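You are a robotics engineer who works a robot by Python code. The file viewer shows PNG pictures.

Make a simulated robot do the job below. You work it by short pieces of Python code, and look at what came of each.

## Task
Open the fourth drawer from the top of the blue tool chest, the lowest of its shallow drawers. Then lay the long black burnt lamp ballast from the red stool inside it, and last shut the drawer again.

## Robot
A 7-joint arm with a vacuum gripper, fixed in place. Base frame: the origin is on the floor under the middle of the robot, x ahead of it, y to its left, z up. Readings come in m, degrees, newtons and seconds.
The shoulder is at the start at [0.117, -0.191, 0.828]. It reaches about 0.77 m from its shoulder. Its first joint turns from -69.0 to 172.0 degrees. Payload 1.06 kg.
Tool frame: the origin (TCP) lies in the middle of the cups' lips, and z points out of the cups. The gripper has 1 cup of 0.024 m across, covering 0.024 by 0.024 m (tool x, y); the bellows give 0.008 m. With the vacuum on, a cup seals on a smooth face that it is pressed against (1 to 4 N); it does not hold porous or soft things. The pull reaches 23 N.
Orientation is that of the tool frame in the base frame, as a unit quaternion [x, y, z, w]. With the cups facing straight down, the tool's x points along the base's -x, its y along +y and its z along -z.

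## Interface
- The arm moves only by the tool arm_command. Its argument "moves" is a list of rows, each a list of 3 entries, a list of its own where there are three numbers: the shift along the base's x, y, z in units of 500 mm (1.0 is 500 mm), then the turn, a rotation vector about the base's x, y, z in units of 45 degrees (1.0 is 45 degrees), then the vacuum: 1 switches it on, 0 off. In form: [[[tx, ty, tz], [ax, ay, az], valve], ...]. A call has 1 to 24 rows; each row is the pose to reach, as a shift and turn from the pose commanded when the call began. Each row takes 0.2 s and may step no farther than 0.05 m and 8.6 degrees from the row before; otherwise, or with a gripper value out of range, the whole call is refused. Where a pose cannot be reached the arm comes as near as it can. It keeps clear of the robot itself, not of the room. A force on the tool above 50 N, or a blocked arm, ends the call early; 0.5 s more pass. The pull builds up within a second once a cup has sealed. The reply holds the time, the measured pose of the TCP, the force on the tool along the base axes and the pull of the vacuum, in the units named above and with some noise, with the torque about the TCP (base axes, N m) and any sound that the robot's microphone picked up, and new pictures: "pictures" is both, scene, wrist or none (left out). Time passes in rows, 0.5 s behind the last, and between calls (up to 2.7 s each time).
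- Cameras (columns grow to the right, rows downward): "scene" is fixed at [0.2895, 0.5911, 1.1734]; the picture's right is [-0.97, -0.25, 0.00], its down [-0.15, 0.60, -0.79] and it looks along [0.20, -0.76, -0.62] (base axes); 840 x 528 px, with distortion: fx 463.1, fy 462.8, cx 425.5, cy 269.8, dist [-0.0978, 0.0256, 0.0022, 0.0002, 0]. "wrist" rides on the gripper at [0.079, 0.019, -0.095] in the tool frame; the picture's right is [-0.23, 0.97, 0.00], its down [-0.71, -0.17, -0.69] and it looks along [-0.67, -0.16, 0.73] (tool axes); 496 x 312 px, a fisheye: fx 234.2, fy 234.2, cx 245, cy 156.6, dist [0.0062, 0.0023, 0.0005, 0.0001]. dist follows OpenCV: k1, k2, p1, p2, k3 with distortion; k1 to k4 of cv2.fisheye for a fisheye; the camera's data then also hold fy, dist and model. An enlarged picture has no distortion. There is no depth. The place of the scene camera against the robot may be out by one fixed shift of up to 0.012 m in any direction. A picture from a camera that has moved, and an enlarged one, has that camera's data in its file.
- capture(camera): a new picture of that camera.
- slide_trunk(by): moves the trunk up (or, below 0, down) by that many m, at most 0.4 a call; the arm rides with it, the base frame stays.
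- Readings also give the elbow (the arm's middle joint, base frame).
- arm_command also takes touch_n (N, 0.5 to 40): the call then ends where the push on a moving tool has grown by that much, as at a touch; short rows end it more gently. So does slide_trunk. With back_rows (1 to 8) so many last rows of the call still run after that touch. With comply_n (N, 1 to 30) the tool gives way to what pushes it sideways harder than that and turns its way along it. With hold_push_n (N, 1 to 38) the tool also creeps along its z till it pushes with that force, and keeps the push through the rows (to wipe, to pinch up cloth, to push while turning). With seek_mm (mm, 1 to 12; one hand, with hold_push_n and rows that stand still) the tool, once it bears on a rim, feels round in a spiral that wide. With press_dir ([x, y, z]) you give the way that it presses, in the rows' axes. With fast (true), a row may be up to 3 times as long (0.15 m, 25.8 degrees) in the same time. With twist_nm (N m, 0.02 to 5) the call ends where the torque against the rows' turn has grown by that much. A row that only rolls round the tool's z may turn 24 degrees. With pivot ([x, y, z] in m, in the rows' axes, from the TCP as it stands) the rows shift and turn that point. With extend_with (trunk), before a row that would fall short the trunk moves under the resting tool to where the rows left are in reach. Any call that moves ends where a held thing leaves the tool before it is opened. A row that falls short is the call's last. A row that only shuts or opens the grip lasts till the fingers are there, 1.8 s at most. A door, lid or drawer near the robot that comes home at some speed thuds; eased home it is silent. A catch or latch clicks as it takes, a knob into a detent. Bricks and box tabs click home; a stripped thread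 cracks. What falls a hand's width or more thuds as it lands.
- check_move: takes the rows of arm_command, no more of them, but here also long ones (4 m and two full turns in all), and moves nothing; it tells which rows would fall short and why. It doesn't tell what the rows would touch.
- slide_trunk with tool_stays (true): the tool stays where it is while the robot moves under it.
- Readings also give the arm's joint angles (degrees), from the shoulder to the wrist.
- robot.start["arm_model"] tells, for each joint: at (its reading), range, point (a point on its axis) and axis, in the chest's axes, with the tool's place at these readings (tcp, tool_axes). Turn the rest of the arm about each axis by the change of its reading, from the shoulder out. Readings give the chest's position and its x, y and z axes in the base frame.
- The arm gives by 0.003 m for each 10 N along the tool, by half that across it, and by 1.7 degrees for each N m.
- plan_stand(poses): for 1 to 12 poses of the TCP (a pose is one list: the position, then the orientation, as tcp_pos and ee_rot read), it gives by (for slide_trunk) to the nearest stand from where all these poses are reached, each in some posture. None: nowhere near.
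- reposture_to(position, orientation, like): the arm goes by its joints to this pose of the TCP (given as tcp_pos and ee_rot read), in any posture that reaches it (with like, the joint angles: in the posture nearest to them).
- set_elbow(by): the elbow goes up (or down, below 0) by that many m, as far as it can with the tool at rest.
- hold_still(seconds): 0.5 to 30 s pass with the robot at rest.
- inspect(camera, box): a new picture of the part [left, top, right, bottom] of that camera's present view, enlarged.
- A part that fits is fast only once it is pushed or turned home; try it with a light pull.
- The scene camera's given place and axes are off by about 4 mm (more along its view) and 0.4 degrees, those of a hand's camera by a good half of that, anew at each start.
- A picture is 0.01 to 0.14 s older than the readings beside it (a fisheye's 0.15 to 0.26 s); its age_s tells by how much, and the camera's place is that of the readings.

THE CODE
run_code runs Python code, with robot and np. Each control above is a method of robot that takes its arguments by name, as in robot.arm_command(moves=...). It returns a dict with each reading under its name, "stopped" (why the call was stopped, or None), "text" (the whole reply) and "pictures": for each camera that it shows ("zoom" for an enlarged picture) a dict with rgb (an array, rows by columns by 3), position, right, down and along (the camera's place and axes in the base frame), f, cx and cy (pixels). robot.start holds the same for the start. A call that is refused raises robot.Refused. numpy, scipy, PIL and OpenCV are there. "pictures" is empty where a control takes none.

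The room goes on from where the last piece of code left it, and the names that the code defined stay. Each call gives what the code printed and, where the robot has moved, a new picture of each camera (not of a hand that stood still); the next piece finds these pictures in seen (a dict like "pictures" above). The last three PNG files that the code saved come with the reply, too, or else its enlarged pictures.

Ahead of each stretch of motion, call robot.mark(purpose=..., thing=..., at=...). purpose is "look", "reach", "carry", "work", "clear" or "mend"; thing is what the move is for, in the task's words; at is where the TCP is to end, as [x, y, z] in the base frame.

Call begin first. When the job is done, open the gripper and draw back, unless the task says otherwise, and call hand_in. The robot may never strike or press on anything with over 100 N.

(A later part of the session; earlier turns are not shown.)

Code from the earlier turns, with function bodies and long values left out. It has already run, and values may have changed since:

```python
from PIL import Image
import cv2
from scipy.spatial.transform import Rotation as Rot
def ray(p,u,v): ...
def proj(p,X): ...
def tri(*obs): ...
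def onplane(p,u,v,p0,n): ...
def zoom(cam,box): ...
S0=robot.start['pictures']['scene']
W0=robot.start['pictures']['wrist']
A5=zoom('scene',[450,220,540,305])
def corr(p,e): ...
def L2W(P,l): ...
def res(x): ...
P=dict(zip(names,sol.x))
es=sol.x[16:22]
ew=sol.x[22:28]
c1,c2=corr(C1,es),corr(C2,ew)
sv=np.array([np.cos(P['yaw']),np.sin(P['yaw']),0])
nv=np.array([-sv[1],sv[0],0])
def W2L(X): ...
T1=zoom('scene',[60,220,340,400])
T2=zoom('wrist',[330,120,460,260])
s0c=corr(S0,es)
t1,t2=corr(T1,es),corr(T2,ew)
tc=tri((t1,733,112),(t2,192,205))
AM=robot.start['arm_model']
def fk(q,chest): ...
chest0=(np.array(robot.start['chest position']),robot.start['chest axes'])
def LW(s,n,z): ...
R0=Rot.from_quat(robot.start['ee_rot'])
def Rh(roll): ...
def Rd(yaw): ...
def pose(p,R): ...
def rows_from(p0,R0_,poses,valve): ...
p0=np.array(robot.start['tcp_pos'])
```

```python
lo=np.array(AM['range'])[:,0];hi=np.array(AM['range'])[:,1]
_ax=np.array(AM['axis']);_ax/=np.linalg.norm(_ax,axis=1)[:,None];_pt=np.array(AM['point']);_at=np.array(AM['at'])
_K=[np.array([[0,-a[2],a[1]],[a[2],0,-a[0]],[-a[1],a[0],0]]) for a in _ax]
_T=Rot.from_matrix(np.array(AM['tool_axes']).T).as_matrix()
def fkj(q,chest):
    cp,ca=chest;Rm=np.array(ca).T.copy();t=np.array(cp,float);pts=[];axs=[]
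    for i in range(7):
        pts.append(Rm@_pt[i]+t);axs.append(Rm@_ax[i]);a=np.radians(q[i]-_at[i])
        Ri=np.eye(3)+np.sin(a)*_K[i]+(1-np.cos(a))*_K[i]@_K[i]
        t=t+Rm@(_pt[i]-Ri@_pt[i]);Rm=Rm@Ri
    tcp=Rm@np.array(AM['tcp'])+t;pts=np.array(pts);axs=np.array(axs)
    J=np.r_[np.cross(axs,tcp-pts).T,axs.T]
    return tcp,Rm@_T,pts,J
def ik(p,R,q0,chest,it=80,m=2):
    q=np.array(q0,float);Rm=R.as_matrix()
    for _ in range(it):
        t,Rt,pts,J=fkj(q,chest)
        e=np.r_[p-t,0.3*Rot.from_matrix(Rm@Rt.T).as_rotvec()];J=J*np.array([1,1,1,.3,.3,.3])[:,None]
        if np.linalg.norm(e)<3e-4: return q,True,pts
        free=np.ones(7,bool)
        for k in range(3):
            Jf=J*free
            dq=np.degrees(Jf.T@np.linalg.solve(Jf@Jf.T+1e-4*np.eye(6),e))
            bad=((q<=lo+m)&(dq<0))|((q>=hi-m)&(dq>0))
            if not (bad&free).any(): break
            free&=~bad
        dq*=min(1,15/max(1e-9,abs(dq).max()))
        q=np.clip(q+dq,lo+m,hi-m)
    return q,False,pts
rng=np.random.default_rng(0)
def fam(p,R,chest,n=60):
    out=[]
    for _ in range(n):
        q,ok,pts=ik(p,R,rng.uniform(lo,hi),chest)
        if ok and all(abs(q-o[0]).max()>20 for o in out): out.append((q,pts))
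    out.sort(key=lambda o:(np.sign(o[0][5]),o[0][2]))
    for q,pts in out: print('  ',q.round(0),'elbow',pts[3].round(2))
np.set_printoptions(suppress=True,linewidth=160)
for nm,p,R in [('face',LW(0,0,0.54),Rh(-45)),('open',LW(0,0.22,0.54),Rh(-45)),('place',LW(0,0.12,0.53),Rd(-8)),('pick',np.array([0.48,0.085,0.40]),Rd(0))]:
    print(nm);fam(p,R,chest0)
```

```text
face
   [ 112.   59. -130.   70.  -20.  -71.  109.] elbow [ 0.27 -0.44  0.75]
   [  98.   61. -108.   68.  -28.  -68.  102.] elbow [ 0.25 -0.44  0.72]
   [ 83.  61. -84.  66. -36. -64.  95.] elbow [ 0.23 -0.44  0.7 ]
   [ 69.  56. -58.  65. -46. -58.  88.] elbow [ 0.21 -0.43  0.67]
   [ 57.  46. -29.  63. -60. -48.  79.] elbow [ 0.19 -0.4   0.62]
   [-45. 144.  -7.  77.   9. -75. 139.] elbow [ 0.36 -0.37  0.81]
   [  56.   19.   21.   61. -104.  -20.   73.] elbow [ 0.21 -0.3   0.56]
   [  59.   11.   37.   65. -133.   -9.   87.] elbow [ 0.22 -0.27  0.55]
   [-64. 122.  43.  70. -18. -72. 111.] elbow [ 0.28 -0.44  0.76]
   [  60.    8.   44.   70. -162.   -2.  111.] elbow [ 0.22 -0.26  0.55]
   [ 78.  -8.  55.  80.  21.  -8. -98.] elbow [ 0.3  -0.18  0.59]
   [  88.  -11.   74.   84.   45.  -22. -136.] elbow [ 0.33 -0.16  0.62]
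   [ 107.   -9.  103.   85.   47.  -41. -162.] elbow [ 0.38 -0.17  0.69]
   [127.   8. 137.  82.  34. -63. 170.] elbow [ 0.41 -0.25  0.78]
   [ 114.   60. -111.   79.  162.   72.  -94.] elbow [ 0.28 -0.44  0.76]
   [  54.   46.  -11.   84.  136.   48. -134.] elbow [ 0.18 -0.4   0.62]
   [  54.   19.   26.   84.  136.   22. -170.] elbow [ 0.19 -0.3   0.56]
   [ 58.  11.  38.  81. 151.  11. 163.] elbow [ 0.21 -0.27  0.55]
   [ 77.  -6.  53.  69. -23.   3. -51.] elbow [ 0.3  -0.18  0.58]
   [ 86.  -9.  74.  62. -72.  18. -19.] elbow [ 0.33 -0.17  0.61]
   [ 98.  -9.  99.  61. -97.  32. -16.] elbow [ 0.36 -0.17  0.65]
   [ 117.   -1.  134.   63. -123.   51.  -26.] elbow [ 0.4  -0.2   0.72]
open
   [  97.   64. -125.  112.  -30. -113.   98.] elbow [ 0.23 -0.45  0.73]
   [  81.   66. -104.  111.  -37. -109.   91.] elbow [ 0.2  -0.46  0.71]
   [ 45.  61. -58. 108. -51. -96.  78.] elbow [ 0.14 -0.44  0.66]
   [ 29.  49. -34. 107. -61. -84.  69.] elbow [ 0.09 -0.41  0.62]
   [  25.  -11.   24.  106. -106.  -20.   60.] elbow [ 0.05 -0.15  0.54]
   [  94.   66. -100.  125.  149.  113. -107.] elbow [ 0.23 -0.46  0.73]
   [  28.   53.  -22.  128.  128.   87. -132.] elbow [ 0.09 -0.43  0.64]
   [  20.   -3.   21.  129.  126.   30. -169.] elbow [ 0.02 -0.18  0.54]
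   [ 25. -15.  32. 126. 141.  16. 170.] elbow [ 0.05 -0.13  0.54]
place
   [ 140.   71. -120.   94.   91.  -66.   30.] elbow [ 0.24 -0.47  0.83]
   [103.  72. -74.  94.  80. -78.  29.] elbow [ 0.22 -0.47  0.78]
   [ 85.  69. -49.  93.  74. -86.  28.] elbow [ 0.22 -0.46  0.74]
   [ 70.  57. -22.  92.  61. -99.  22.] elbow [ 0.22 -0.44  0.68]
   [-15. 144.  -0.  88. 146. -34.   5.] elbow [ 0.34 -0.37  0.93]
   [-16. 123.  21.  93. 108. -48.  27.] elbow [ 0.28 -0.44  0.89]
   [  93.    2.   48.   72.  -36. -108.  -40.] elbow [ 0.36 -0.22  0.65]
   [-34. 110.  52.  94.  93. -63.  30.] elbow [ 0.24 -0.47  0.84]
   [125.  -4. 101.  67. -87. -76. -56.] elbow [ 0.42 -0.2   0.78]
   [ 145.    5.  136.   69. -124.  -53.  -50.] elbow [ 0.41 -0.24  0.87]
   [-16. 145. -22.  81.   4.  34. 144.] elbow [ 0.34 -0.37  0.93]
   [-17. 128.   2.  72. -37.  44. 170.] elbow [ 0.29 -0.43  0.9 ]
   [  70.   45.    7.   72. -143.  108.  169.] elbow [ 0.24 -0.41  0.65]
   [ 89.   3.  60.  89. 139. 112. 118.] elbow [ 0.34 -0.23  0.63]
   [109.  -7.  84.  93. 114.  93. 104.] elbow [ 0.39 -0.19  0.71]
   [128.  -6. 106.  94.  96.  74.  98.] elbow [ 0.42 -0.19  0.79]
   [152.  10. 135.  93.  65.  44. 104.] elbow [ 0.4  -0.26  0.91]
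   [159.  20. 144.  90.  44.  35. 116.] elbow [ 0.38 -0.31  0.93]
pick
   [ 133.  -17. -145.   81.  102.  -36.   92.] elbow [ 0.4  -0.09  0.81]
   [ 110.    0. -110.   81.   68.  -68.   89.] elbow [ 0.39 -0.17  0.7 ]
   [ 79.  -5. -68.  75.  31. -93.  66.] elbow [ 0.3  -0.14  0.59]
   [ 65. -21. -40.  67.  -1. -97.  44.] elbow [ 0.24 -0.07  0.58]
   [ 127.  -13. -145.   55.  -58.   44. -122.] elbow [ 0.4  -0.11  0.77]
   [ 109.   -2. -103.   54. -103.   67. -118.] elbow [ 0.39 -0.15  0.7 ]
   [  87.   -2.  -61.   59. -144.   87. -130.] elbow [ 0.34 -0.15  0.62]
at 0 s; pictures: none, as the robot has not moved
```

```python
q0=np.array(robot.start['joint angles'])
def segd(p,a,b):
    t=np.clip((p-a)@(b-a)/((b-a)@(b-a)),0,1);return np.linalg.norm(p-a-t*(b-a))
for s,n,seed in [(0,0.08,[85,62,-95,85,-35,-80,55]),(0,0.08,[65,58,-65,85,-45,-70,45])]:
    pg=LW(s,n,0.54)
    qg,ok,pts=ik(pg,Rh(-90),seed,chest0);print(qg.round(1),ok)
    for t in np.linspace(0,1,11):
        q=q0+(qg-q0)*t;tp,Rt,pts,J=fkj(q,chest0)
        print(round(t,1),'tcp',W2L(tp).round(2),'cam',W2L(tp+Rt@[0.079,0.019,-0.095]).round(2),'wrist',W2L(pts[5]).round(2),'elbow',W2L(pts[3]).round(2),round(segd(tp,p0,pg),3))
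    q=qg
    for nn in (0,0.1,0.2,0.25,0.28):
        q,ok,pts=ik(LW(s,nn,0.54),Rh(-90),q,chest0);print(nn,q.round(0),ok)
```

```text
[ 85.3  66.6 -95.1  87.7 -32.9 -81.8  49.2] True
0.0 tcp [0.11 0.36 0.82] cam [0.07 0.43 0.91] wrist [0.11 0.36 1.  ] elbow [-0.13  0.29  0.88] 0.0
0.1 tcp [0.16 0.37 0.79] cam [0.12 0.43 0.89] wrist [0.12 0.34 0.96] elbow [-0.13  0.28  0.85] 0.061
0.2 tcp [0.21 0.38 0.77] cam [0.18 0.41 0.89] wrist [0.13 0.31 0.92] elbow [-0.13  0.28  0.83] 0.113
0.3 tcp [0.26 0.36 0.76] cam [0.22 0.37 0.88] wrist [0.13 0.29 0.88] elbow [-0.14  0.28  0.81] 0.157
0.4 tcp [0.29 0.32 0.74] cam [0.24 0.3  0.86] wrist [0.13 0.27 0.83] elbow [-0.15  0.29  0.8 ] 0.193
0.5 tcp [0.3  0.27 0.72] cam [0.23 0.23 0.82] wrist [0.12 0.26 0.78] elbow [-0.16  0.29  0.78] 0.217
0.6 tcp [0.28 0.21 0.68] cam [0.19 0.17 0.76] wrist [0.11 0.25 0.73] elbow [-0.16  0.3   0.76] 0.223
0.7 tcp [0.24 0.15 0.64] cam [0.13 0.13 0.69] wrist [0.09 0.25 0.68] elbow [-0.17  0.3   0.75] 0.205
0.8 tcp [0.18 0.11 0.6 ] cam [0.06 0.13 0.63] wrist [0.07 0.25 0.63] elbow [-0.19  0.31  0.74] 0.158
0.9 tcp [0.09 0.08 0.56] cam [-0.01  0.15  0.57] wrist [0.04 0.25 0.58] elbow [-0.2   0.32  0.73] 0.087
1.0 tcp [-0.    0.08  0.54] cam [-0.08  0.18  0.52] wrist [-0.    0.26  0.54] elbow [-0.21  0.33  0.72] 0.0
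0 [ 90.  61. -95.  67. -33. -66.  53.] True
0.1 [ 84.  67. -95.  92. -33. -86.  48.] True
0.2 [  78.   67.  -98.  108.  -38. -104.   45.] True
0.25 [  74.   64. -100.  114.  -41. -113.   43.] True
0.28 [  58.   61.  -84.  115.  -49. -113.   36.] True
[ 62.9  63.1 -63.8  86.  -41.7 -75.5  40.7] True
0.0 tcp [0.11 0.36 0.82] cam [0.07 0.43 0.91] wrist [0.11 0.36 1.  ] elbow [-0.13  0.29  0.88] 0.0
0.1 tcp [0.16 0.37 0.79] cam [0.12 0.43 0.9 ] wrist [0.12 0.33 0.97] elbow [-0.13  0.28  0.85] 0.062
0.2 tcp [0.22 0.37 0.78] cam [0.18 0.41 0.89] wrist [0.13 0.31 0.92] elbow [-0.13  0.28  0.82] 0.114
0.3 tcp [0.26 0.36 0.77] cam [0.22 0.37 0.89] wrist [0.13 0.29 0.88] elbow [-0.14  0.28  0.8 ] 0.157
0.4 tcp [0.29 0.32 0.76] cam [0.24 0.31 0.87] wrist [0.13 0.27 0.83] elbow [-0.14  0.29  0.77] 0.192
0.5 tcp [0.3  0.27 0.74] cam [0.23 0.23 0.83] wrist [0.12 0.26 0.78] elbow [-0.15  0.3   0.75] 0.216
0.6 tcp [0.29 0.21 0.7 ] cam [0.19 0.17 0.78] wrist [0.11 0.25 0.73] elbow [-0.17  0.3   0.73] 0.223
0.7 tcp [0.25 0.15 0.66] cam [0.13 0.14 0.71] wrist [0.09 0.24 0.68] elbow [-0.18  0.31  0.72] 0.205
0.8 tcp [0.18 0.1  0.61] cam [0.06 0.13 0.64] wrist [0.07 0.25 0.63] elbow [-0.19  0.33  0.7 ] 0.16
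0.9 tcp [0.1  0.08 0.57] cam [-0.01  0.14  0.57] wrist [0.04 0.25 0.58] elbow [-0.21  0.34  0.69] 0.089
1.0 tcp [-0.    0.08  0.54] cam [-0.08  0.18  0.52] wrist [-0.    0.26  0.54] elbow [-0.23  0.35  0.68] 0.0
0 [ 72.  58. -64.  65. -44. -60.  45.] True
0.1 [ 61.  64. -63.  90. -42. -79.  40.] True
0.2 [ 53.  64. -66. 106. -47. -96.  36.] True
0.25 [  49.   61.  -68.  112.  -51. -104.   34.] True
0.28 [  48.   59.  -70.  114.  -54. -108.   32.] True
at 0 s; pictures: none, as the robot has not moved
```

```python
for s,n,z,yw in [(0.05,0.1,0.55,0),(0.1,0.1,0.55,0),(0.05,0.15,0.56,0),(0.05,0.12,0.58,15),(0.03,0.12,0.56,20),(0.03,0.14,0.58,30)]:
    pg=LW(s,n,z);Rg=Rot.from_euler('z',yw,degrees=True)*Rh(-90)
    qg,ok,pts=ik(pg,Rg,[78,62,-80,85,-38,-78,48],chest0)
    L=[fkj(q0+(qg-q0)*t,chest0)[0] for t in np.linspace(0,1,21)]
    print(s,n,z,yw,qg.round(0),ok,max(segd(tp,p0,pg) for tp in L).round(3),min(W2L(tp)[1] for tp in L))
```

```text
0.05 0.1 0.55 0 [ 78.  60. -81.  89. -35. -84.  38.] True 0.225 0.0967
0.1 0.1 0.55 0 [ 81.  52. -80.  84. -34. -85.  34.] True 0.236 0.0969
0.05 0.15 0.56 0 [ 75.  61. -81. 100. -37. -94.  35.] True 0.22 0.1445
0.05 0.12 0.58 15 [ 78.  71. -83. 100. -44. -74.  42.] True 0.193 0.1201
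0.03 0.12 0.56 20 [ 75.  74. -85.  96. -52. -69.  52.] True 0.19 0.12
0.03 0.14 0.58 30 [ 76.  81. -85. 100. -61. -62.  58.] True 0.173 0.1401
at 0 s; pictures: none, as the robot has not moved
```

```python
pg=LW(0.06,0.13,0.575);Rg=Rot.from_euler('z',23,degrees=True)*Rh(-90)
qg,ok,pts=ik(pg,Rg,[78,62,-80,85,-38,-78,48],chest0)
L=[fkj(q0+(qg-q0)*t,chest0)[0] for t in np.linspace(0,1,21)]
dev=max(segd(tp,p0,pg) for tp in L);print(qg.round(0),ok,dev)
last=robot.start
def show(r):
    global last
    last=r
    print(r['text']);print('local',W2L(r['tcp_pos']))
if ok and dev<0.195:
    robot.mark(purpose='reach',thing='fourth drawer of the blue tool chest',at=[float(v) for v in LW(0,0,0.54)])
    r=robot.reposture_to(position=[float(v) for v in pg],orientation=[float(v) for v in Rg.as_quat()],like=[float(v) for v in qg]);show(r)
    cp,cR=pg.copy(),Rg
    print(robot.check_move(moves=rows_from(cp,cR,[(LW(0.0,0.05,0.54),Rh(-90)),(LW(0,-0.005,0.54),Rh(-90)),(LW(0,0.2,0.54),Rh(-90)),(LW(0,0.25,0.54),Rh(-90))],0))['text'])
```

```text
[ 78.  73. -84.  99. -51. -67.  47.] True 0.1842528130395796
t: 4.0
tcp_pos: [0.5422, -0.4043, 0.5752]
ee_rot: [0.395, -0.586, 0.587, -0.395]
wrist_force: [0.1, 0.5, 0.3]
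moment: [-0.01, 0.01, 0.01]
pull: 0.0
joint angles: [73.7, 72.6, -79.3, 98.7, -52.0, -66.6, 46.7]
elbow: [0.1781, -0.4695, 0.7313]
trunk travel left (down, up): [-0.125, 0.367]
chest position: [0.1013, -0.0006, 0.8408]
chest axes: [[0.7297, 0.0, -0.6838], [0.0, 1.0, 0.0], [0.6838, 0.0, 0.7297]]
local [0.0598 0.1302 0.5752]
every row is in reach
at 4 s; pictures: scene, wrist
```

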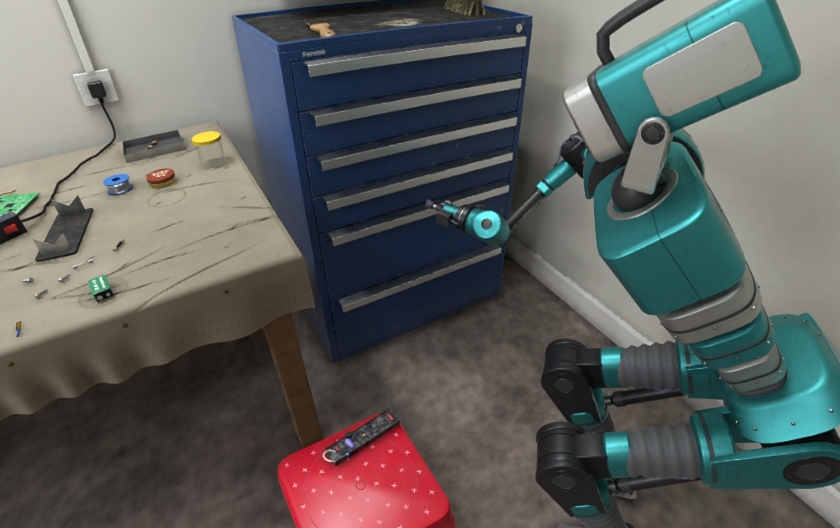

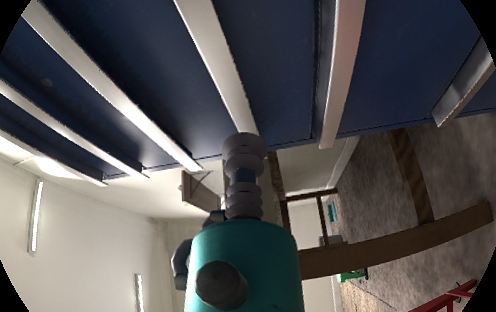

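```python
def overlay(p,lines,fn,sc=2):
    im=cv2.resize(np.ascontiguousarray(p['rgb']),None,fx=sc,fy=sc,interpolation=cv2.INTER_CUBIC)
    for a,b,col in lines:
        uv=proj(p,np.linspace(a,b,25))
        for u,v in uv:
            if abs(u)<5000 and abs(v)<5000: cv2.circle(im,(int(round((u+.5)*sc-.5)),int(round((v+.5)*sc-.5))),1,col,-1)
    Image.fromarray(im).save(fn)
w=corr(seen['wrist'],np.zeros(6));ls=[]
for h in('h3','h4','h5','h6'):
    for dz in(0,P['hh']): ls.append((LW(-0.1,P['hd'],P[h]-dz),LW(P['hw'],P['hd'],P[h]-dz),(255,0,0)))
for g in('g4','g5'): ls.append((LW(-0.1,0,P[g]),LW(P['dw'],0,P[g]),(0,255,0)))
ls.append((LW(-0.005,0,0.54),LW(0.005,0,0.54),(255,255,0)))
overlay(w,ls,'ov.png')
```

```text
at 4 s; pictures: ov.png
```

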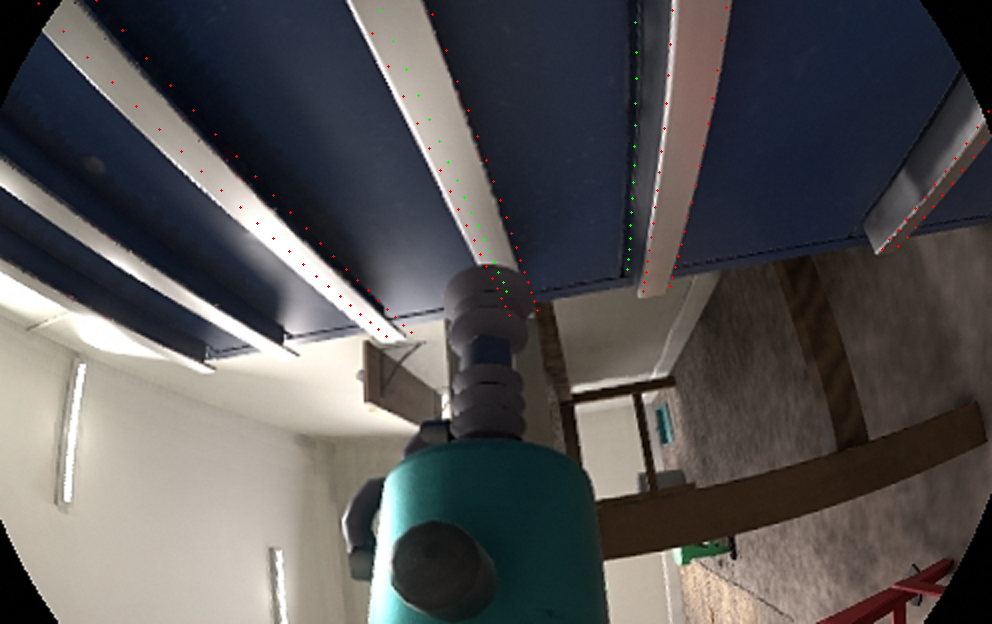

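```python
from scipy.spatial.transform import Slerp
from scipy.interpolate import CubicSpline, PchipInterpolator
def ease(n): 
    t=np.arange(1,n+1)/n;return 0.5-0.5*np.cos(np.pi*t)
def bez(ctrl,t):
    c=[np.array(x,float) for x in ctrl]
    while len(c)>1: c=[a*(1-t)+b*t for a,b in zip(c[:-1],c[1:])]
    return c[0]
def slerp(Ra,Rb,t): return Rot.from_rotvec((Rb*Ra.inv()).as_rotvec()*float(np.clip(t,0,1)))*Ra
def go(poses,valve,**kw):
    global cp,cR
    rows=rows_from(cp,cR,poses,0)
    vs=valve if isinstance(valve,list) else [valve]*len(rows)
    for r_,v in zip(rows,vs): r_[2]=v
    r=robot.arm_command(moves=rows,**kw);show(r)
    if r['stopped'] or any(k in kw for k in('comply_n','hold_push_n')) or np.linalg.norm(np.array(r['tcp_pos'])-poses[-1][0])>0.006:
        cp,cR=np.array(r['tcp_pos']),Rot.from_quat(r['ee_rot'])
    else: cp,cR=np.array(poses[-1][0]),poses[-1][1]
    return r
ZD=0.542;RH=Rh(-90)
ps=[(bez([cp,LW(0,0.11,ZD),LW(0,0.08,ZD),LW(0,0.018,ZD)],t),slerp(cR,RH,t/0.8)) for t in ease(8)]
r=go(ps,0)
if not r['stopped']:
    r=go([(LW(0,n,ZD),RH) for n in np.arange(0.015,-0.0151,-0.003)],1,touch_n=3)
```

```text
t: 6.0
tcp_pos: [0.5795, -0.5269, 0.5417]
ee_rot: [-0.268, 0.654, -0.653, 0.273]
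wrist_force: [0.5, -0.2, 0.5]
moment: [-0.01, -0.03, -0.03]
pull: 0.0
joint angles: [77.3, 61.6, -76.4, 71.5, -38.1, -66.4, 47.3]
elbow: [0.2166, -0.4449, 0.6926]
joints allow a turn about the tool's z of: [130.0, -230.0]
trunk travel left (down, up): [-0.125, 0.367]
chest position: [0.1017, 0.0007, 0.8412]
chest axes: [[0.7303, 0.0, -0.6831], [0.0, 1.0, 0.0], [0.6831, 0.0, 0.7303]]
local [-0.0007  0.0173  0.5417]
t: 7.5
tcp_pos: [0.5886, -0.5338, 0.5419]
ee_rot: [-0.271, 0.654, -0.653, 0.269]
wrist_force: [0.6, -2.9, 0.6]
moment: [-0.06, -0.02, 0.0]
pull: 23.2
joint angles: [78.4, 60.6, -76.2, 68.2, -38.3, -63.8, 47.4]
elbow: [0.2197, -0.4392, 0.6909]
joints allow a turn about the tool's z of: [130.0, -230.0]
trunk travel left (down, up): [-0.126, 0.367]
chest position: [0.1017, 0.0006, 0.8412]
chest axes: [[0.7303, 0.0001, -0.6831], [0.0, 1.0, 0.0002], [0.6831, -0.0001, 0.7303]]
stopped in row 5: the force on the tool changed by as much as was asked; the commanded pose now lies on the row's line, as far along as the tool got
local [0.0008 0.006  0.5419]
at 8 s; pictures: scene, wrist
```

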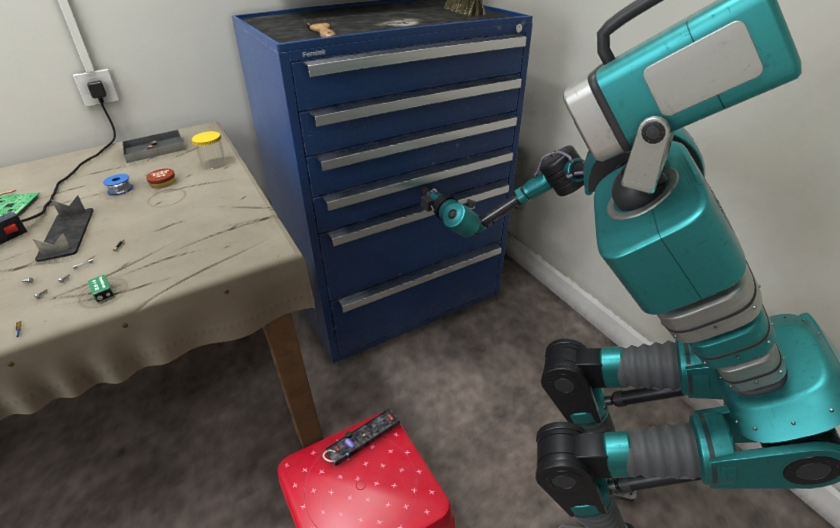

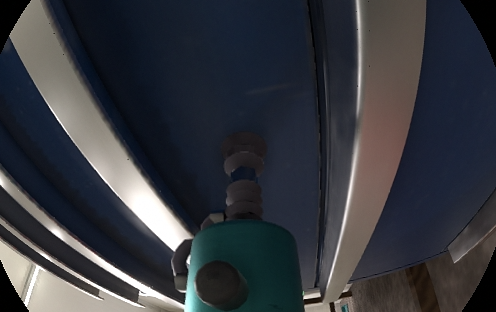

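```python
pc=cp.copy();N_SHUT=W2L(pc)[1]
robot.mark(purpose='work',thing='fourth drawer of the blue tool chest',at=[float(v) for v in pc+nv*0.24])
r=go([(pc+nv*0.24*t,cR) for t in ease(22)],1,comply_n=6)
```

```text
t: 12.3
tcp_pos: [0.4179, -0.3636, 0.5424]
ee_rot: [-0.271, 0.654, -0.653, 0.269]
wrist_force: [0.9, -3.4, 0.8]
moment: [-0.05, 0.0, 0.04]
pull: 23.5
joint angles: [57.0, 63.4, -77.9, 112.5, -47.3, -106.6, 36.5]
elbow: [0.1618, -0.4492, 0.676]
joints allow a turn about the tool's z of: [150.0, -220.0]
trunk travel left (down, up): [-0.126, 0.367]
chest position: [0.1017, 0.0005, 0.8412]
chest axes: [[0.7303, 0.0001, -0.6831], [0.0, 1.0, 0.0002], [0.6831, -0.0001, 0.7303]]
local [0.0008 0.247  0.5424]
at 12 s; pictures: scene, wrist
```

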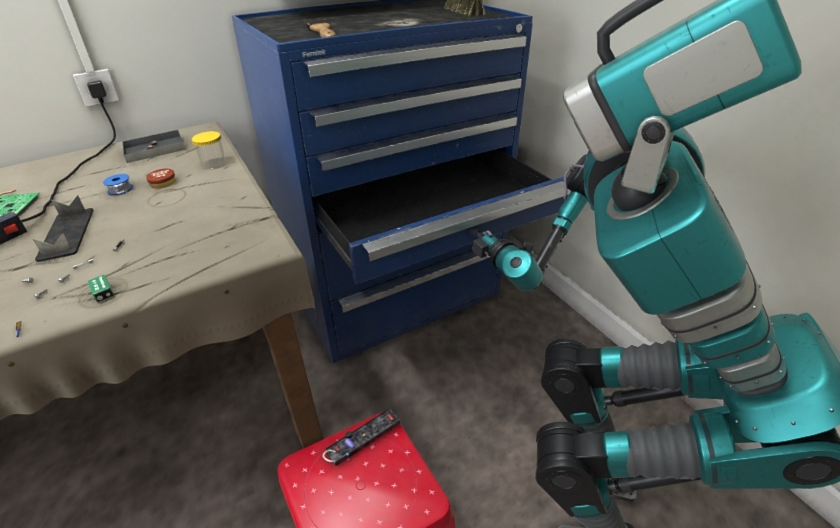

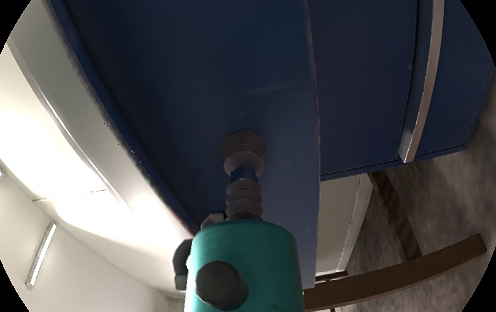

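```python
D1=zoom('scene',[300,135,580,300]);D2=zoom('scene',[305,180,415,290]);D3=zoom('scene',[470,135,580,225])
def bright(p,fn,g=0.5): Image.fromarray((255*(p['rgb']/255.)**g).astype(np.uint8)).save(fn)
bright(D1,'d1.png');bright(D2,'d2.png');bright(D3,'d3.png')
```

```text
at 12 s; pictures: d1.png, d2.png, d3.png
```

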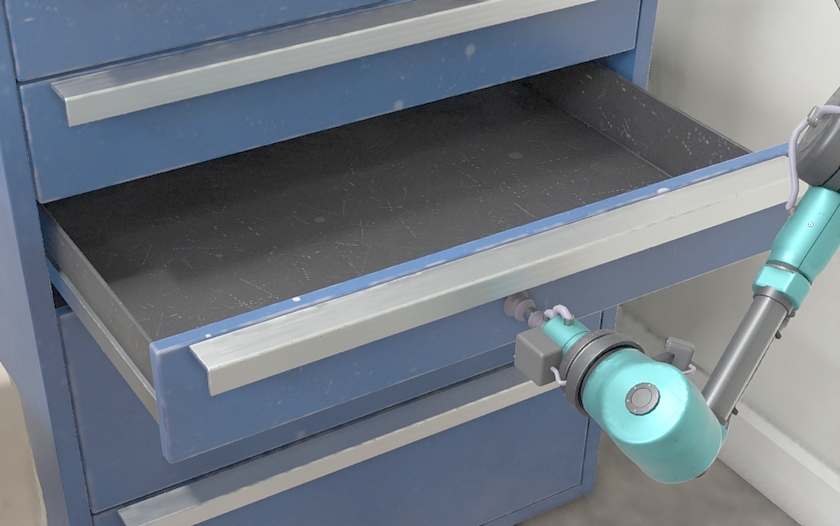

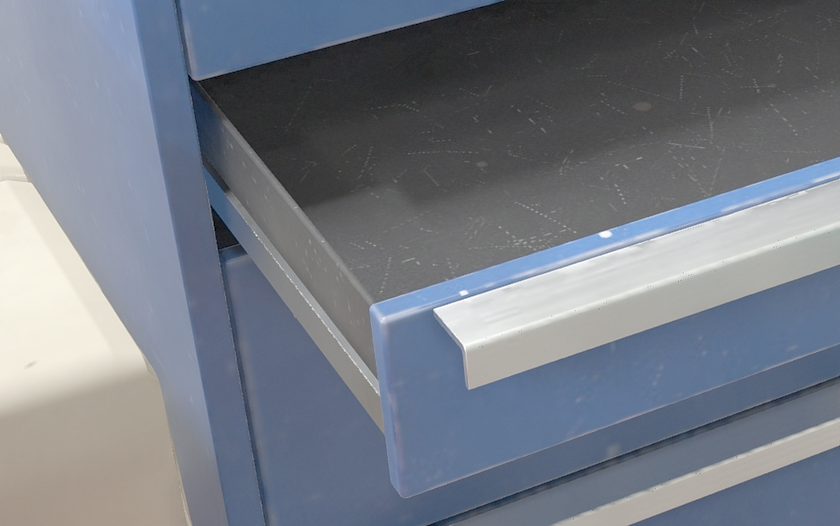

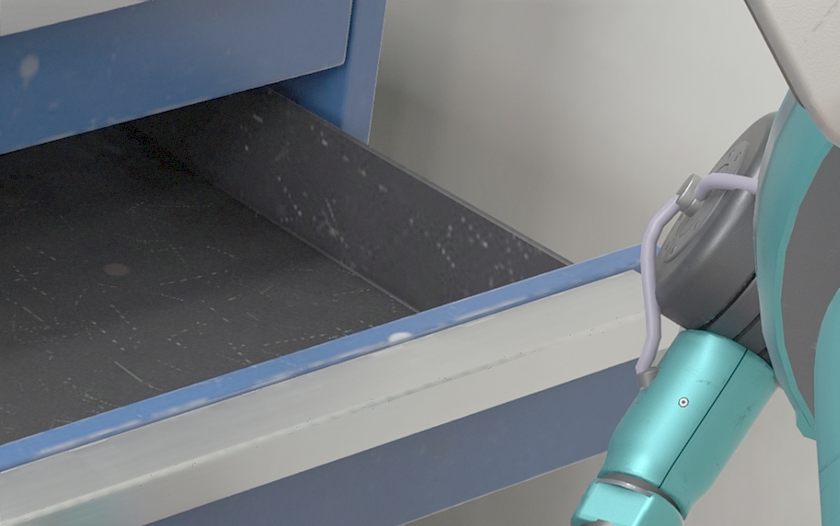

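```python
d3=corr(D3,es);d2=corr(D2,es)
for uv in [(262,215),(415,308),(370,148),(570,262)]: print(W2L(onplane(d3,*uv,LW(-0.30,0,0),sv)))
for uv in [(382,315),(402,498),(370,305)]: print(W2L(onplane(d2,*uv,LW(P['dw'],0,0),sv)))
def boxd(p,l,h): return np.linalg.norm(np.maximum(0,np.maximum(np.array(l)-p,p-np.array(h))))
OB={'drawer':([-0.32,0,0.495],[0.32,0.283,0.612]),'chest':([-0.34,-0.5,0],[0.34,0.041,0.98]),'table':([0.44,-0.4,0.57],[1.6,0.36,0.70])}
def clear(q,chest):
    tp,Rt,pts,J=fkj(q,chest)
    seg=lambda a,b:[W2L(x) for x in np.linspace(a,b,8)]
    parts={'elbow':[W2L(pts[3])],'fore':seg(pts[3],pts[4])+seg(pts[4],pts[5]),'wrist':seg(pts[5],pts[6]),'cam':[W2L(tp+Rt@[0.079,0.019,-0.095])],'tcp':[W2L(tp)]}
    return {k:min((round(float(boxd(x,*b)),3),n[0]) for x in v for n,b in OB.items()) for k,v in parts.items()}
def chest_of(r): return (np.array(r['chest position']),r['chest axes'])
def sim(ps,q=None,chest=None,every=1):
    q=np.array(last['joint angles']) if q is None else q;chest=chest or chest_of(last)
    for i,(p,R) in enumerate(ps):
        q,ok,pts=ik(p,R,q,chest)
        if i%every==0 or i==len(ps)-1: print(i,W2L(p).round(3),q.round(0),ok,'el',W2L(pts[3]).round(2),clear(q,chest))
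    return q
def steps(ps):
    a=[(cp,cR)]+ps
    return max(np.linalg.norm(x[0]-y[0]) for x,y in zip(a,a[1:])).round(3),max(np.degrees((x[1]*y[1].inv()).magnitude()) for x,y in zip(a,a[1:])).round(1)
Rpick=Rd(53.3);pab=np.array([0.538,0.078,0.47])
tt=ease(17)
ps=[(cp,cR)]*2+[(bez([cp,LW(0,0.34,0.54),LW(0.15,0.44,0.49),pab],t),slerp(cR,Rpick,(t-0.1)/0.9)) for t in tt]
print(steps(ps));qe=sim(ps)
print(robot.check_move(moves=rows_from(cp,cR,ps,0))['text'])
```

```text
[-0.3    -0.0338  0.5123]
[-0.3     0.0965  0.5136]
[-0.3     0.0462  0.5839]
[-0.3     0.1963  0.5839]
[0.3163 0.2427 0.6077]
[0.3163 0.2401 0.4996]
[0.3163 0.2285 0.6046]
(np.float64(0.05), np.float64(9.2))
0 [0.001 0.247 0.542] [  57.   63.  -78.  113.  -47. -107.   36.] True el [-0.24  0.37  0.67] {'elbow': (0.106, 'd'), 'fore': (0.092, 'd'), 'wrist': (0.092, 'd'), 'cam': (0.059, 'd'), 'tcp': (0.0, 'd')}
1 [0.001 0.247 0.542] [  57.   63.  -78.  113.  -47. -107.   36.] True el [-0.24  0.37  0.67] {'elbow': (0.106, 'd'), 'fore': (0.092, 'd'), 'wrist': (0.092, 'd'), 'cam': (0.059, 'd'), 'tcp': (0.0, 'd')}
2 [0.001 0.249 0.542] [  57.   63.  -78.  113.  -47. -107.   36.] True el [-0.24  0.37  0.67] {'elbow': (0.106, 'd'), 'fore': (0.093, 'd'), 'wrist': (0.094, 'd'), 'cam': (0.062, 'd'), 'tcp': (0.0, 'd')}
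3 [0.001 0.256 0.542] [  57.   63.  -78.  113.  -48. -108.   36.] True el [-0.24  0.37  0.67] {'elbow': (0.106, 'd'), 'fore': (0.096, 'd'), 'wrist': (0.101, 'd'), 'cam': (0.069, 'd'), 'tcp': (0.0, 'd')}
4 [0.003 0.268 0.541] [  56.   62.  -79.  114.  -49. -110.   35.] True el [-0.24  0.37  0.66] {'elbow': (0.105, 'd'), 'fore': (0.099, 'd'), 'wrist': (0.113, 'd'), 'cam': (0.08, 'd'), 'tcp': (0.0, 'd')}
5 [0.008 0.284 0.539] [  55.   60.  -79.  117.  -49. -111.   33.] True el [-0.24  0.38  0.66] {'elbow': (0.105, 'd'), 'fore': (0.103, 'd'), 'wrist': (0.128, 'd'), 'cam': (0.096, 'd'), 'tcp': (0.001, 'd')}
6 [0.018 0.303 0.536] [  55.   59.  -79.  122.  -45. -112.   30.] True el [-0.23  0.38  0.65] {'elbow': (0.106, 'd'), 'fore': (0.106, 'd'), 'wrist': (0.146, 'd'), 'cam': (0.116, 'd'), 'tcp': (0.02, 'd')}
7 [0.034 0.324 0.531] [  55.   56.  -79.  126.  -40. -113.   25.] True el [-0.22  0.39  0.64] {'elbow': (0.106, 'd'), 'fore': (0.106, 'd'), 'wrist': (0.163, 'd'), 'cam': (0.136, 'd'), 'tcp': (0.041, 'd')}
8 [0.057 0.348 0.525] [  52.   49.  -74.  129.  -36. -113.   18.] True el [-0.21  0.4   0.61] {'elbow': (0.121, 'd'), 'fore': (0.121, 'd'), 'wrist': (0.179, 'd'), 'cam': (0.155, 'd'), 'tcp': (0.065, 'd')}
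9 [0.088 0.371 0.517] [  49.   39.  -65.  129.  -33. -113.    9.] True el [-0.18  0.44  0.58] {'elbow': (0.155, 'd'), 'fore': (0.155, 'd'), 'wrist': (0.192, 'd'), 'cam': (0.172, 'd'), 'tcp': (0.088, 'd')}
10 [0.126 0.394 0.508] [  46.   25.  -57.  127.  -31. -113.   -2.] True el [-0.14  0.48  0.55] {'elbow': (0.201, 'd'), 'fore': (0.201, 'd'), 'wrist': (0.202, 'd'), 'cam': (0.186, 'd'), 'tcp': (0.111, 'd')}
11 [0.169 0.414 0.5  ] [  46.   12.  -50.  121.  -29. -113.  -12.] True el [-0.09  0.53  0.53] {'elbow': (0.246, 'd'), 'fore': (0.242, 'd'), 'wrist': (0.207, 'd'), 'cam': (0.196, 'd'), 'tcp': (0.131, 'd')}
12 [0.216 0.432 0.492] [  49.    0.  -46.  112.  -25. -113.  -17.] True el [-0.04  0.56  0.53] {'elbow': (0.277, 'd'), 'fore': (0.238, 'd'), 'wrist': (0.208, 'd'), 'cam': (0.202, 'd'), 'tcp': (0.149, 'd')}
13 [0.262 0.446 0.485] [  54.   -8.  -43.  103.  -20. -113.  -17.] True el [0.01 0.57 0.54] {'elbow': (0.287, 'd'), 'fore': (0.23, 'd'), 'wrist': (0.207, 'd'), 'cam': (0.204, 'd'), 'tcp': (0.164, 'd')}
14 [0.306 0.457 0.479] [  60.  -14.  -39.   92.  -14. -112.  -16.] True el [0.05 0.57 0.56] {'elbow': (0.289, 'd'), 'fore': (0.194, 't'), 'wrist': (0.185, 't'), 'cam': (0.204, 'd'), 'tcp': (0.175, 'd')}
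15 [0.344 0.465 0.475] [  66.  -18.  -37.   82.   -8. -109.  -15.] True el [0.08 0.57 0.58] {'elbow': (0.287, 'd'), 'fore': (0.162, 't'), 'wrist': (0.156, 't'), 'cam': (0.203, 'd'), 'tcp': (0.171, 't')}
16 [0.374 0.47  0.472] [  72.  -21.  -35.   72.   -3. -107.  -14.] True el [0.1  0.56 0.6 ] {'elbow': (0.279, 'd'), 'fore': (0.138, 't'), 'wrist': (0.135, 't'), 'cam': (0.193, 't'), 'tcp': (0.162, 't')}
17 [0.392 0.473 0.47 ] [  76.  -21.  -37.   66.    4. -105.  -11.] True el [0.12 0.55 0.61] {'elbow': (0.267, 'd'), 'fore': (0.125, 't'), 'wrist': (0.124, 't'), 'cam': (0.178, 't'), 'tcp': (0.158, 't')}
18 [0.398 0.474 0.47 ] [  78.  -21.  -37.   64.    7. -104.  -10.] True el [0.12 0.55 0.62] {'elbow': (0.262, 'd'), 'fore': (0.121, 't'), 'wrist': (0.121, 't'), 'cam': (0.173, 't'), 'tcp': (0.157, 't')}
every row is in reach
at 12 s; pictures: scene, wrist
```

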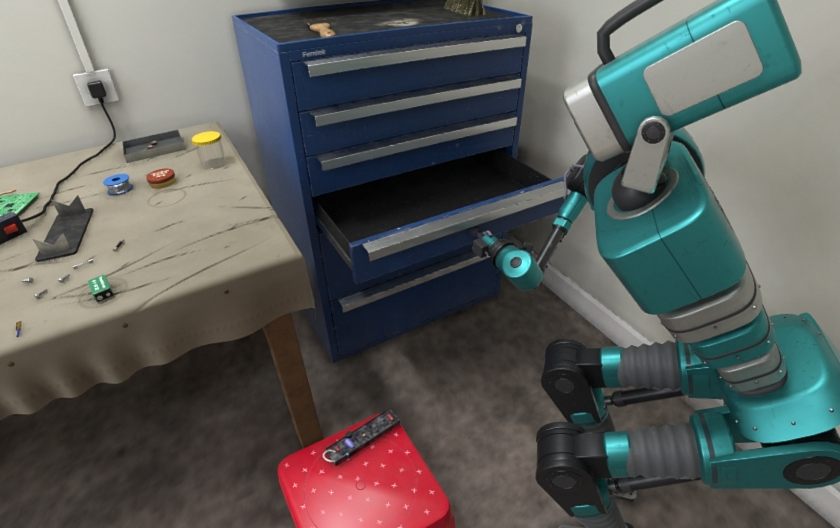

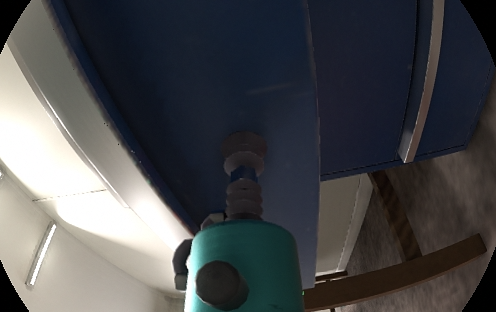

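```python
N_OPEN=W2L(cp)[1]
pb=LW(0.005,0.275,0.541)
robot.mark(purpose='clear',thing='fourth drawer of the blue tool chest',at=[float(v) for v in pb])
r=go([(cp,cR)]*2+[(cp+(pb-cp)*t,cR) for t in (0.15,0.5,1.0)],0)
tt=ease(19)
ps=[(bez([cp,LW(0.02,0.34,0.535),LW(0.18,0.41,0.48),pab],t),slerp(cR,Rpick,t)) for t in tt]
print(steps(ps));qe=sim(ps,every=3)
ck=robot.check_move(moves=rows_from(cp,cR,ps,0));print(ck['text'])
if r['pull']<2 and 'every row' in ck['text']:
    robot.mark(purpose='reach',thing='burnt lamp ballast',at=[0.538,0.078,0.303])
    r=go(ps,0)
```

```text
t: 14.4
tcp_pos: [0.4001, -0.3405, 0.5394]
ee_rot: [-0.272, 0.655, -0.652, 0.269]
wrist_force: [-0.4, -0.6, 0.0]
moment: [-0.01, -0.04, 0.01]
pull: 0.0
joint angles: [51.1, 59.5, -73.6, 113.8, -52.2, -108.9, 32.6]
elbow: [0.1488, -0.4374, 0.654]
joints allow a turn about the tool's z of: [150.0, -210.0]
trunk travel left (down, up): [-0.126, 0.367]
chest position: [0.1017, 0.0007, 0.8412]
chest axes: [[0.7303, 0.0, -0.6831], [0.0, 1.0, 0.0], [0.6831, 0.0, 0.7303]]
local [0.0046 0.2759 0.5394]
(np.float64(0.043), np.float64(7.4))
0 [0.005 0.276 0.541] [  51.   60.  -73.  115.  -52. -109.   32.] True el [-0.24  0.39  0.66] {'elbow': (0.111, 'd'), 'fore': (0.108, 'd'), 'wrist': (0.121, 'd'), 'cam': (0.089, 'd'), 'tcp': (0.0, 'd')}
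3 [0.014 0.296 0.538] [  50.   59.  -73.  122.  -47. -109.   28.] True el [-0.24  0.39  0.65] {'elbow': (0.112, 'd'), 'fore': (0.112, 'd'), 'wrist': (0.139, 'd'), 'cam': (0.109, 'd'), 'tcp': (0.013, 'd')}
6 [0.055 0.334 0.525] [  52.   51.  -72.  129.  -34. -111.   19.] True el [-0.21  0.4   0.62] {'elbow': (0.116, 'd'), 'fore': (0.116, 'd'), 'wrist': (0.165, 'd'), 'cam': (0.142, 'd'), 'tcp': (0.051, 'd')}
9 [0.143 0.383 0.503] [  51.   25.  -56.  125.  -22. -113.   -1.] True el [-0.13  0.47  0.55] {'elbow': (0.186, 'd'), 'fore': (0.186, 'd'), 'wrist': (0.184, 'd'), 'cam': (0.171, 'd'), 'tcp': (0.1, 'd')}
12 [0.26  0.43  0.483] [  57.   -3.  -44.  103.  -15. -113.  -15.] True el [0.   0.55 0.54] {'elbow': (0.263, 'd'), 'fore': (0.214, 'd'), 'wrist': (0.191, 'd'), 'cam': (0.188, 'd'), 'tcp': (0.147, 'd')}
15 [0.36  0.462 0.472] [  70.  -17.  -38.   77.   -2. -108.  -12.] True el [0.09 0.55 0.59] {'elbow': (0.27, 'd'), 'fore': (0.145, 't'), 'wrist': (0.14, 't'), 'cam': (0.196, 'd'), 'tcp': (0.163, 't')}
18 [0.398 0.474 0.47 ] [  78.  -21.  -37.   64.    7. -104.  -10.] True el [0.12 0.55 0.62] {'elbow': (0.262, 'd'), 'fore': (0.121, 't'), 'wrist': (0.121, 't'), 'cam': (0.173, 't'), 'tcp': (0.157, 't')}
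every row is in reach
t: 18.7
tcp_pos: [0.5353, 0.0776, 0.4696]
ee_rot: [-0.446, 0.895, -0.001, 0.002]
wrist_force: [-0.2, 0.2, 0.3]
moment: [0.0, 0.02, -0.03]
pull: 0.0
joint angles: [81.5, -14.0, -48.6, 68.0, 20.3, -103.0, -1.2]
elbow: [0.3093, -0.0976, 0.6168]
joints allow a turn about the tool's z of: [180.0, -200.0]
trunk travel left (down, up): [-0.126, 0.367]
chest position: [0.1016, 0.0007, 0.8414]
chest axes: [[0.7305, 0.0, -0.6829], [0.0, 1.0, 0.0], [0.6829, 0.0, 0.7305]]
local [0.3962 0.4754 0.4696]
at 19 s; pictures: scene, wrist
```

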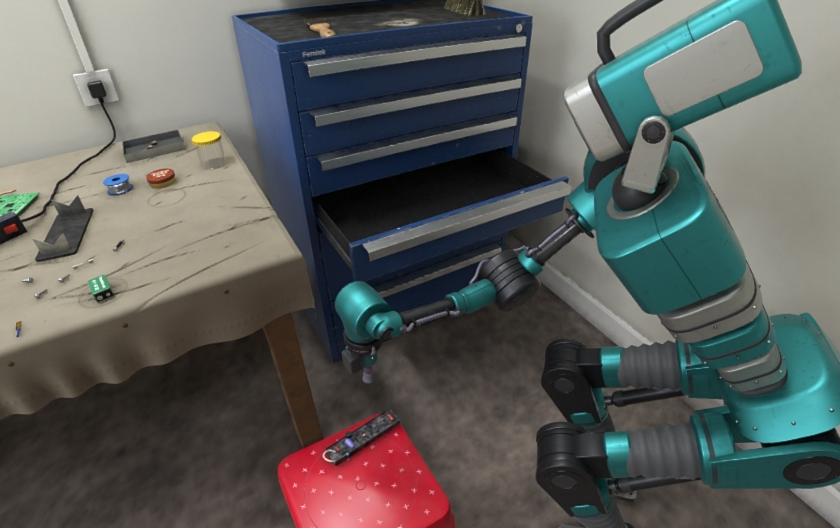

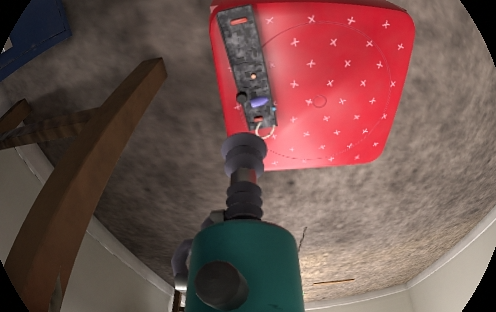

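```python
E1=zoom('wrist',[185,5,315,140]);E2=zoom('wrist',[215,25,280,95])
bright(E1,'e1.png',0.7);bright(E2,'e2.png',0.7)
print(robot.check_move(moves=rows_from(cp,cR,[(np.array([0.538,0.078,z]),Rpick) for z in (0.4,0.35,0.32,0.295)],0))['text'])
print(robot.plan_stand(poses=[pose([0.538,0.078,0.293],Rpick)])['text'])
```

```text
would fall short: row 3, 4 (row 3: joint 2 at its end (1 is at the shoulder); short by 0.006 m and 0.0 degrees; the last pose is in reach with the trunk moved by -0.1 m; with extend_with the robot looks for a place from which the rows are in reach)
by: -0.1
at 19 s; pictures: scene, wrist, e1.png, e2.png
```

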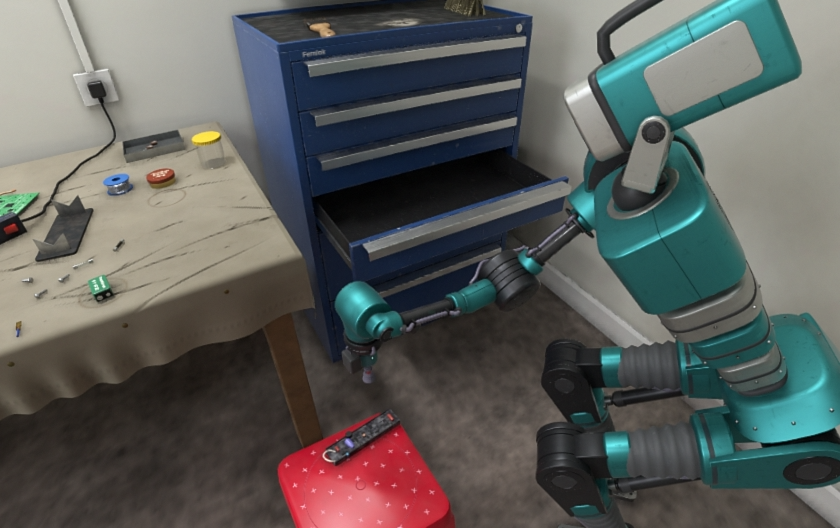

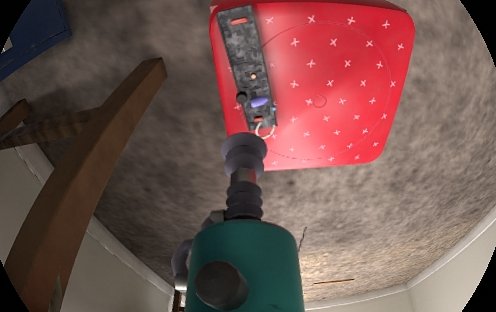

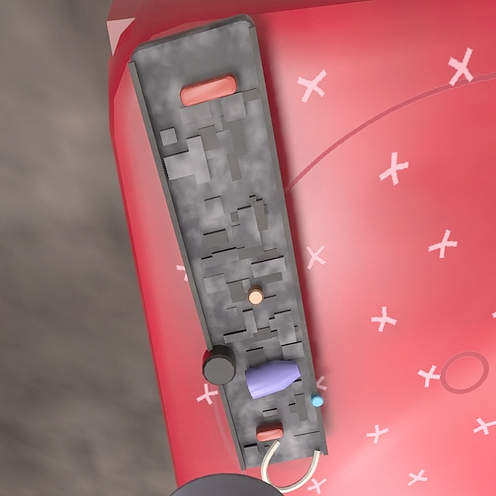

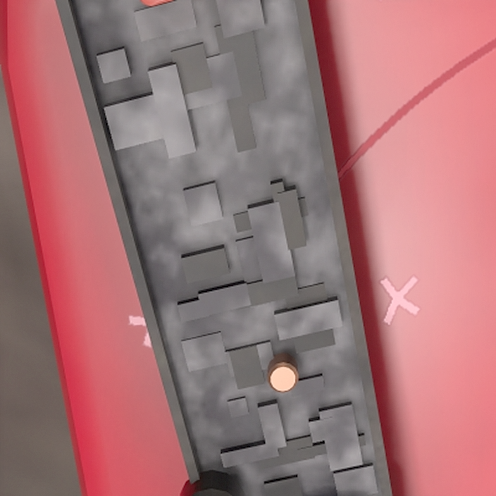

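```python
for nm,a,b,c in [('orange',(452,257),(244,275),(255,297)),('blk',(341,250),(254,350),(217,368)),('blue',(330,401),(362,290),(317,401)),('cross',(511,346),(266,202),(316,256)),('cross',(684,255),(179,119),(312,86))]:
    print(nm,tri((c1,*a),(E1,*c)),tri((c2,*b),(E1,*c)))
cs=[onplane(E1,*uv,[0,0,0.303],[0,0,1]) for uv in [(129,62),(255,28),(327,453),(241,469)]]
print(np.round(cs,4),np.mean(cs,0))
og=onplane(E1,255,297,[0,0,0.306],[0,0,1]);print(og)
r=robot.slide_trunk(by=-0.1);show(r)
cp,cR=np.array(r['tcp_pos']),Rot.from_quat(r['ee_rot'])
```

```text
orange (array([0.5526, 0.1032, 0.3124]), [0.0016, 0.0016]) (array([0.5666, 0.1165, 0.2706]), [0.0011, 0.0011])
blk (array([0.5835, 0.11  , 0.3144]), [0.0016, 0.0016]) (array([0.5937, 0.1174, 0.2908]), [0.0019, 0.0019])
blue (array([0.5702, 0.1526, 0.3114]), [0.0018, 0.0018]) (array([0.6153, 0.2107, 0.1961]), [0.0014, 0.0014])
cross (array([0.5314, 0.116 , 0.295 ]), [0.0015, 0.0015]) (array([0.5428, 0.1302, 0.2521]), [0.0006, 0.0006])
cross (array([0.4924, 0.0763, 0.2949]), [0.0018, 0.0018]) (array([0.4966, 0.0812, 0.2693]), [0.0006, 0.0006])
[[0.5251 0.0267 0.303 ]
 [0.4938 0.0514 0.303 ]
 [0.5921 0.1798 0.303 ]
 [0.6241 0.1552 0.303 ]] [0.55878328 0.10326499 0.303     ]
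[0.55637718 0.10532479 0.306     ]
t: 20.4
tcp_pos: [0.5371, 0.0791, 0.3701]
ee_rot: [-0.445, 0.895, 0.0, 0.003]
wrist_force: [-0.4, -0.4, -0.8]
moment: [0.0, 0.01, 0.01]
pull: 0.1
joint angles: [77.3, -18.7, -41.3, 73.9, 7.0, -107.4, -6.6]
elbow: [0.3017, -0.0767, 0.4949]
trunk travel left (down, up): [-0.026, 0.467]
chest position: [0.1321, 0.0005, 0.7415]
chest axes: [[0.6742, 0.0, -0.7385], [0.0, 1.0, 0.0], [0.7385, 0.0, 0.6742]]
local [0.3985 0.4752 0.3701]
at 20 s; pictures: scene, wrist
```

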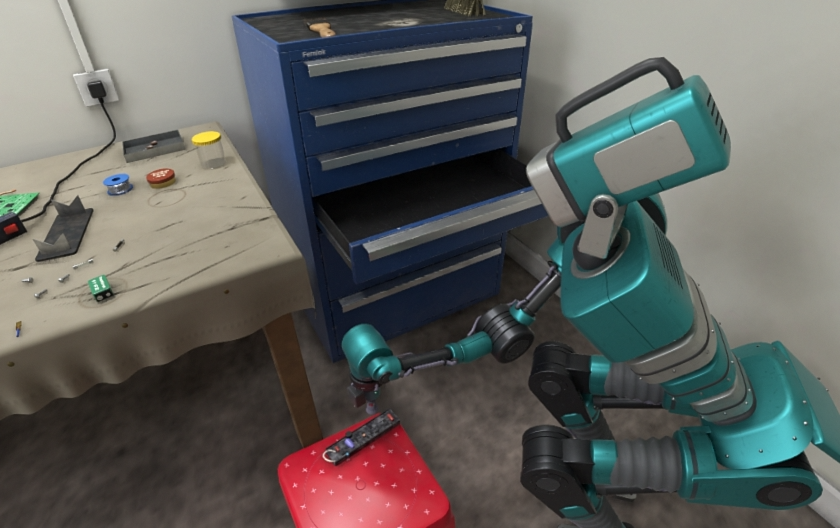

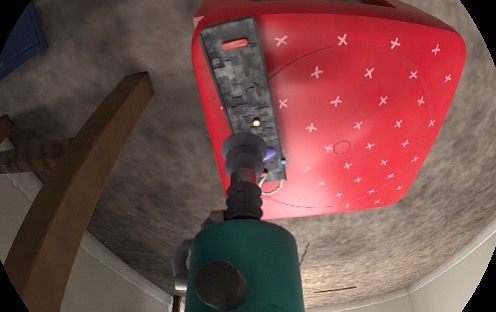

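```python
F1=zoom('wrist',[185,20,345,180]);F2=zoom('wrist',[205,95,295,185]);F3=zoom('scene',[325,380,415,470])
bright(F1,'f1.png',0.7);bright(F2,'f2.png',0.7);bright(F3,'f3.png',0.7)
tcpF=np.array(last['tcp_pos']);RF=Rot.from_quat(last['ee_rot'])
print(proj(F2,tcpF),proj(corr(F3,es),tcpF),F2['position'],F2['f'])
circ=np.array([tcpF+RF.apply([0.012*np.cos(a),0.012*np.sin(a),0]) for a in np.linspace(0,6.28,100)]);uv=proj(F2,circ);print(uv.min(0),uv.max(0))
```

```text
[[220.82425564 277.27064295]] [[435.09454924 174.07642715]] [0.4734 0.027  0.4656] 1243.7
[102.0379146  180.59006599] [339.59366028 362.08602795]
at 20 s; pictures: f1.png, f2.png, f3.png
```

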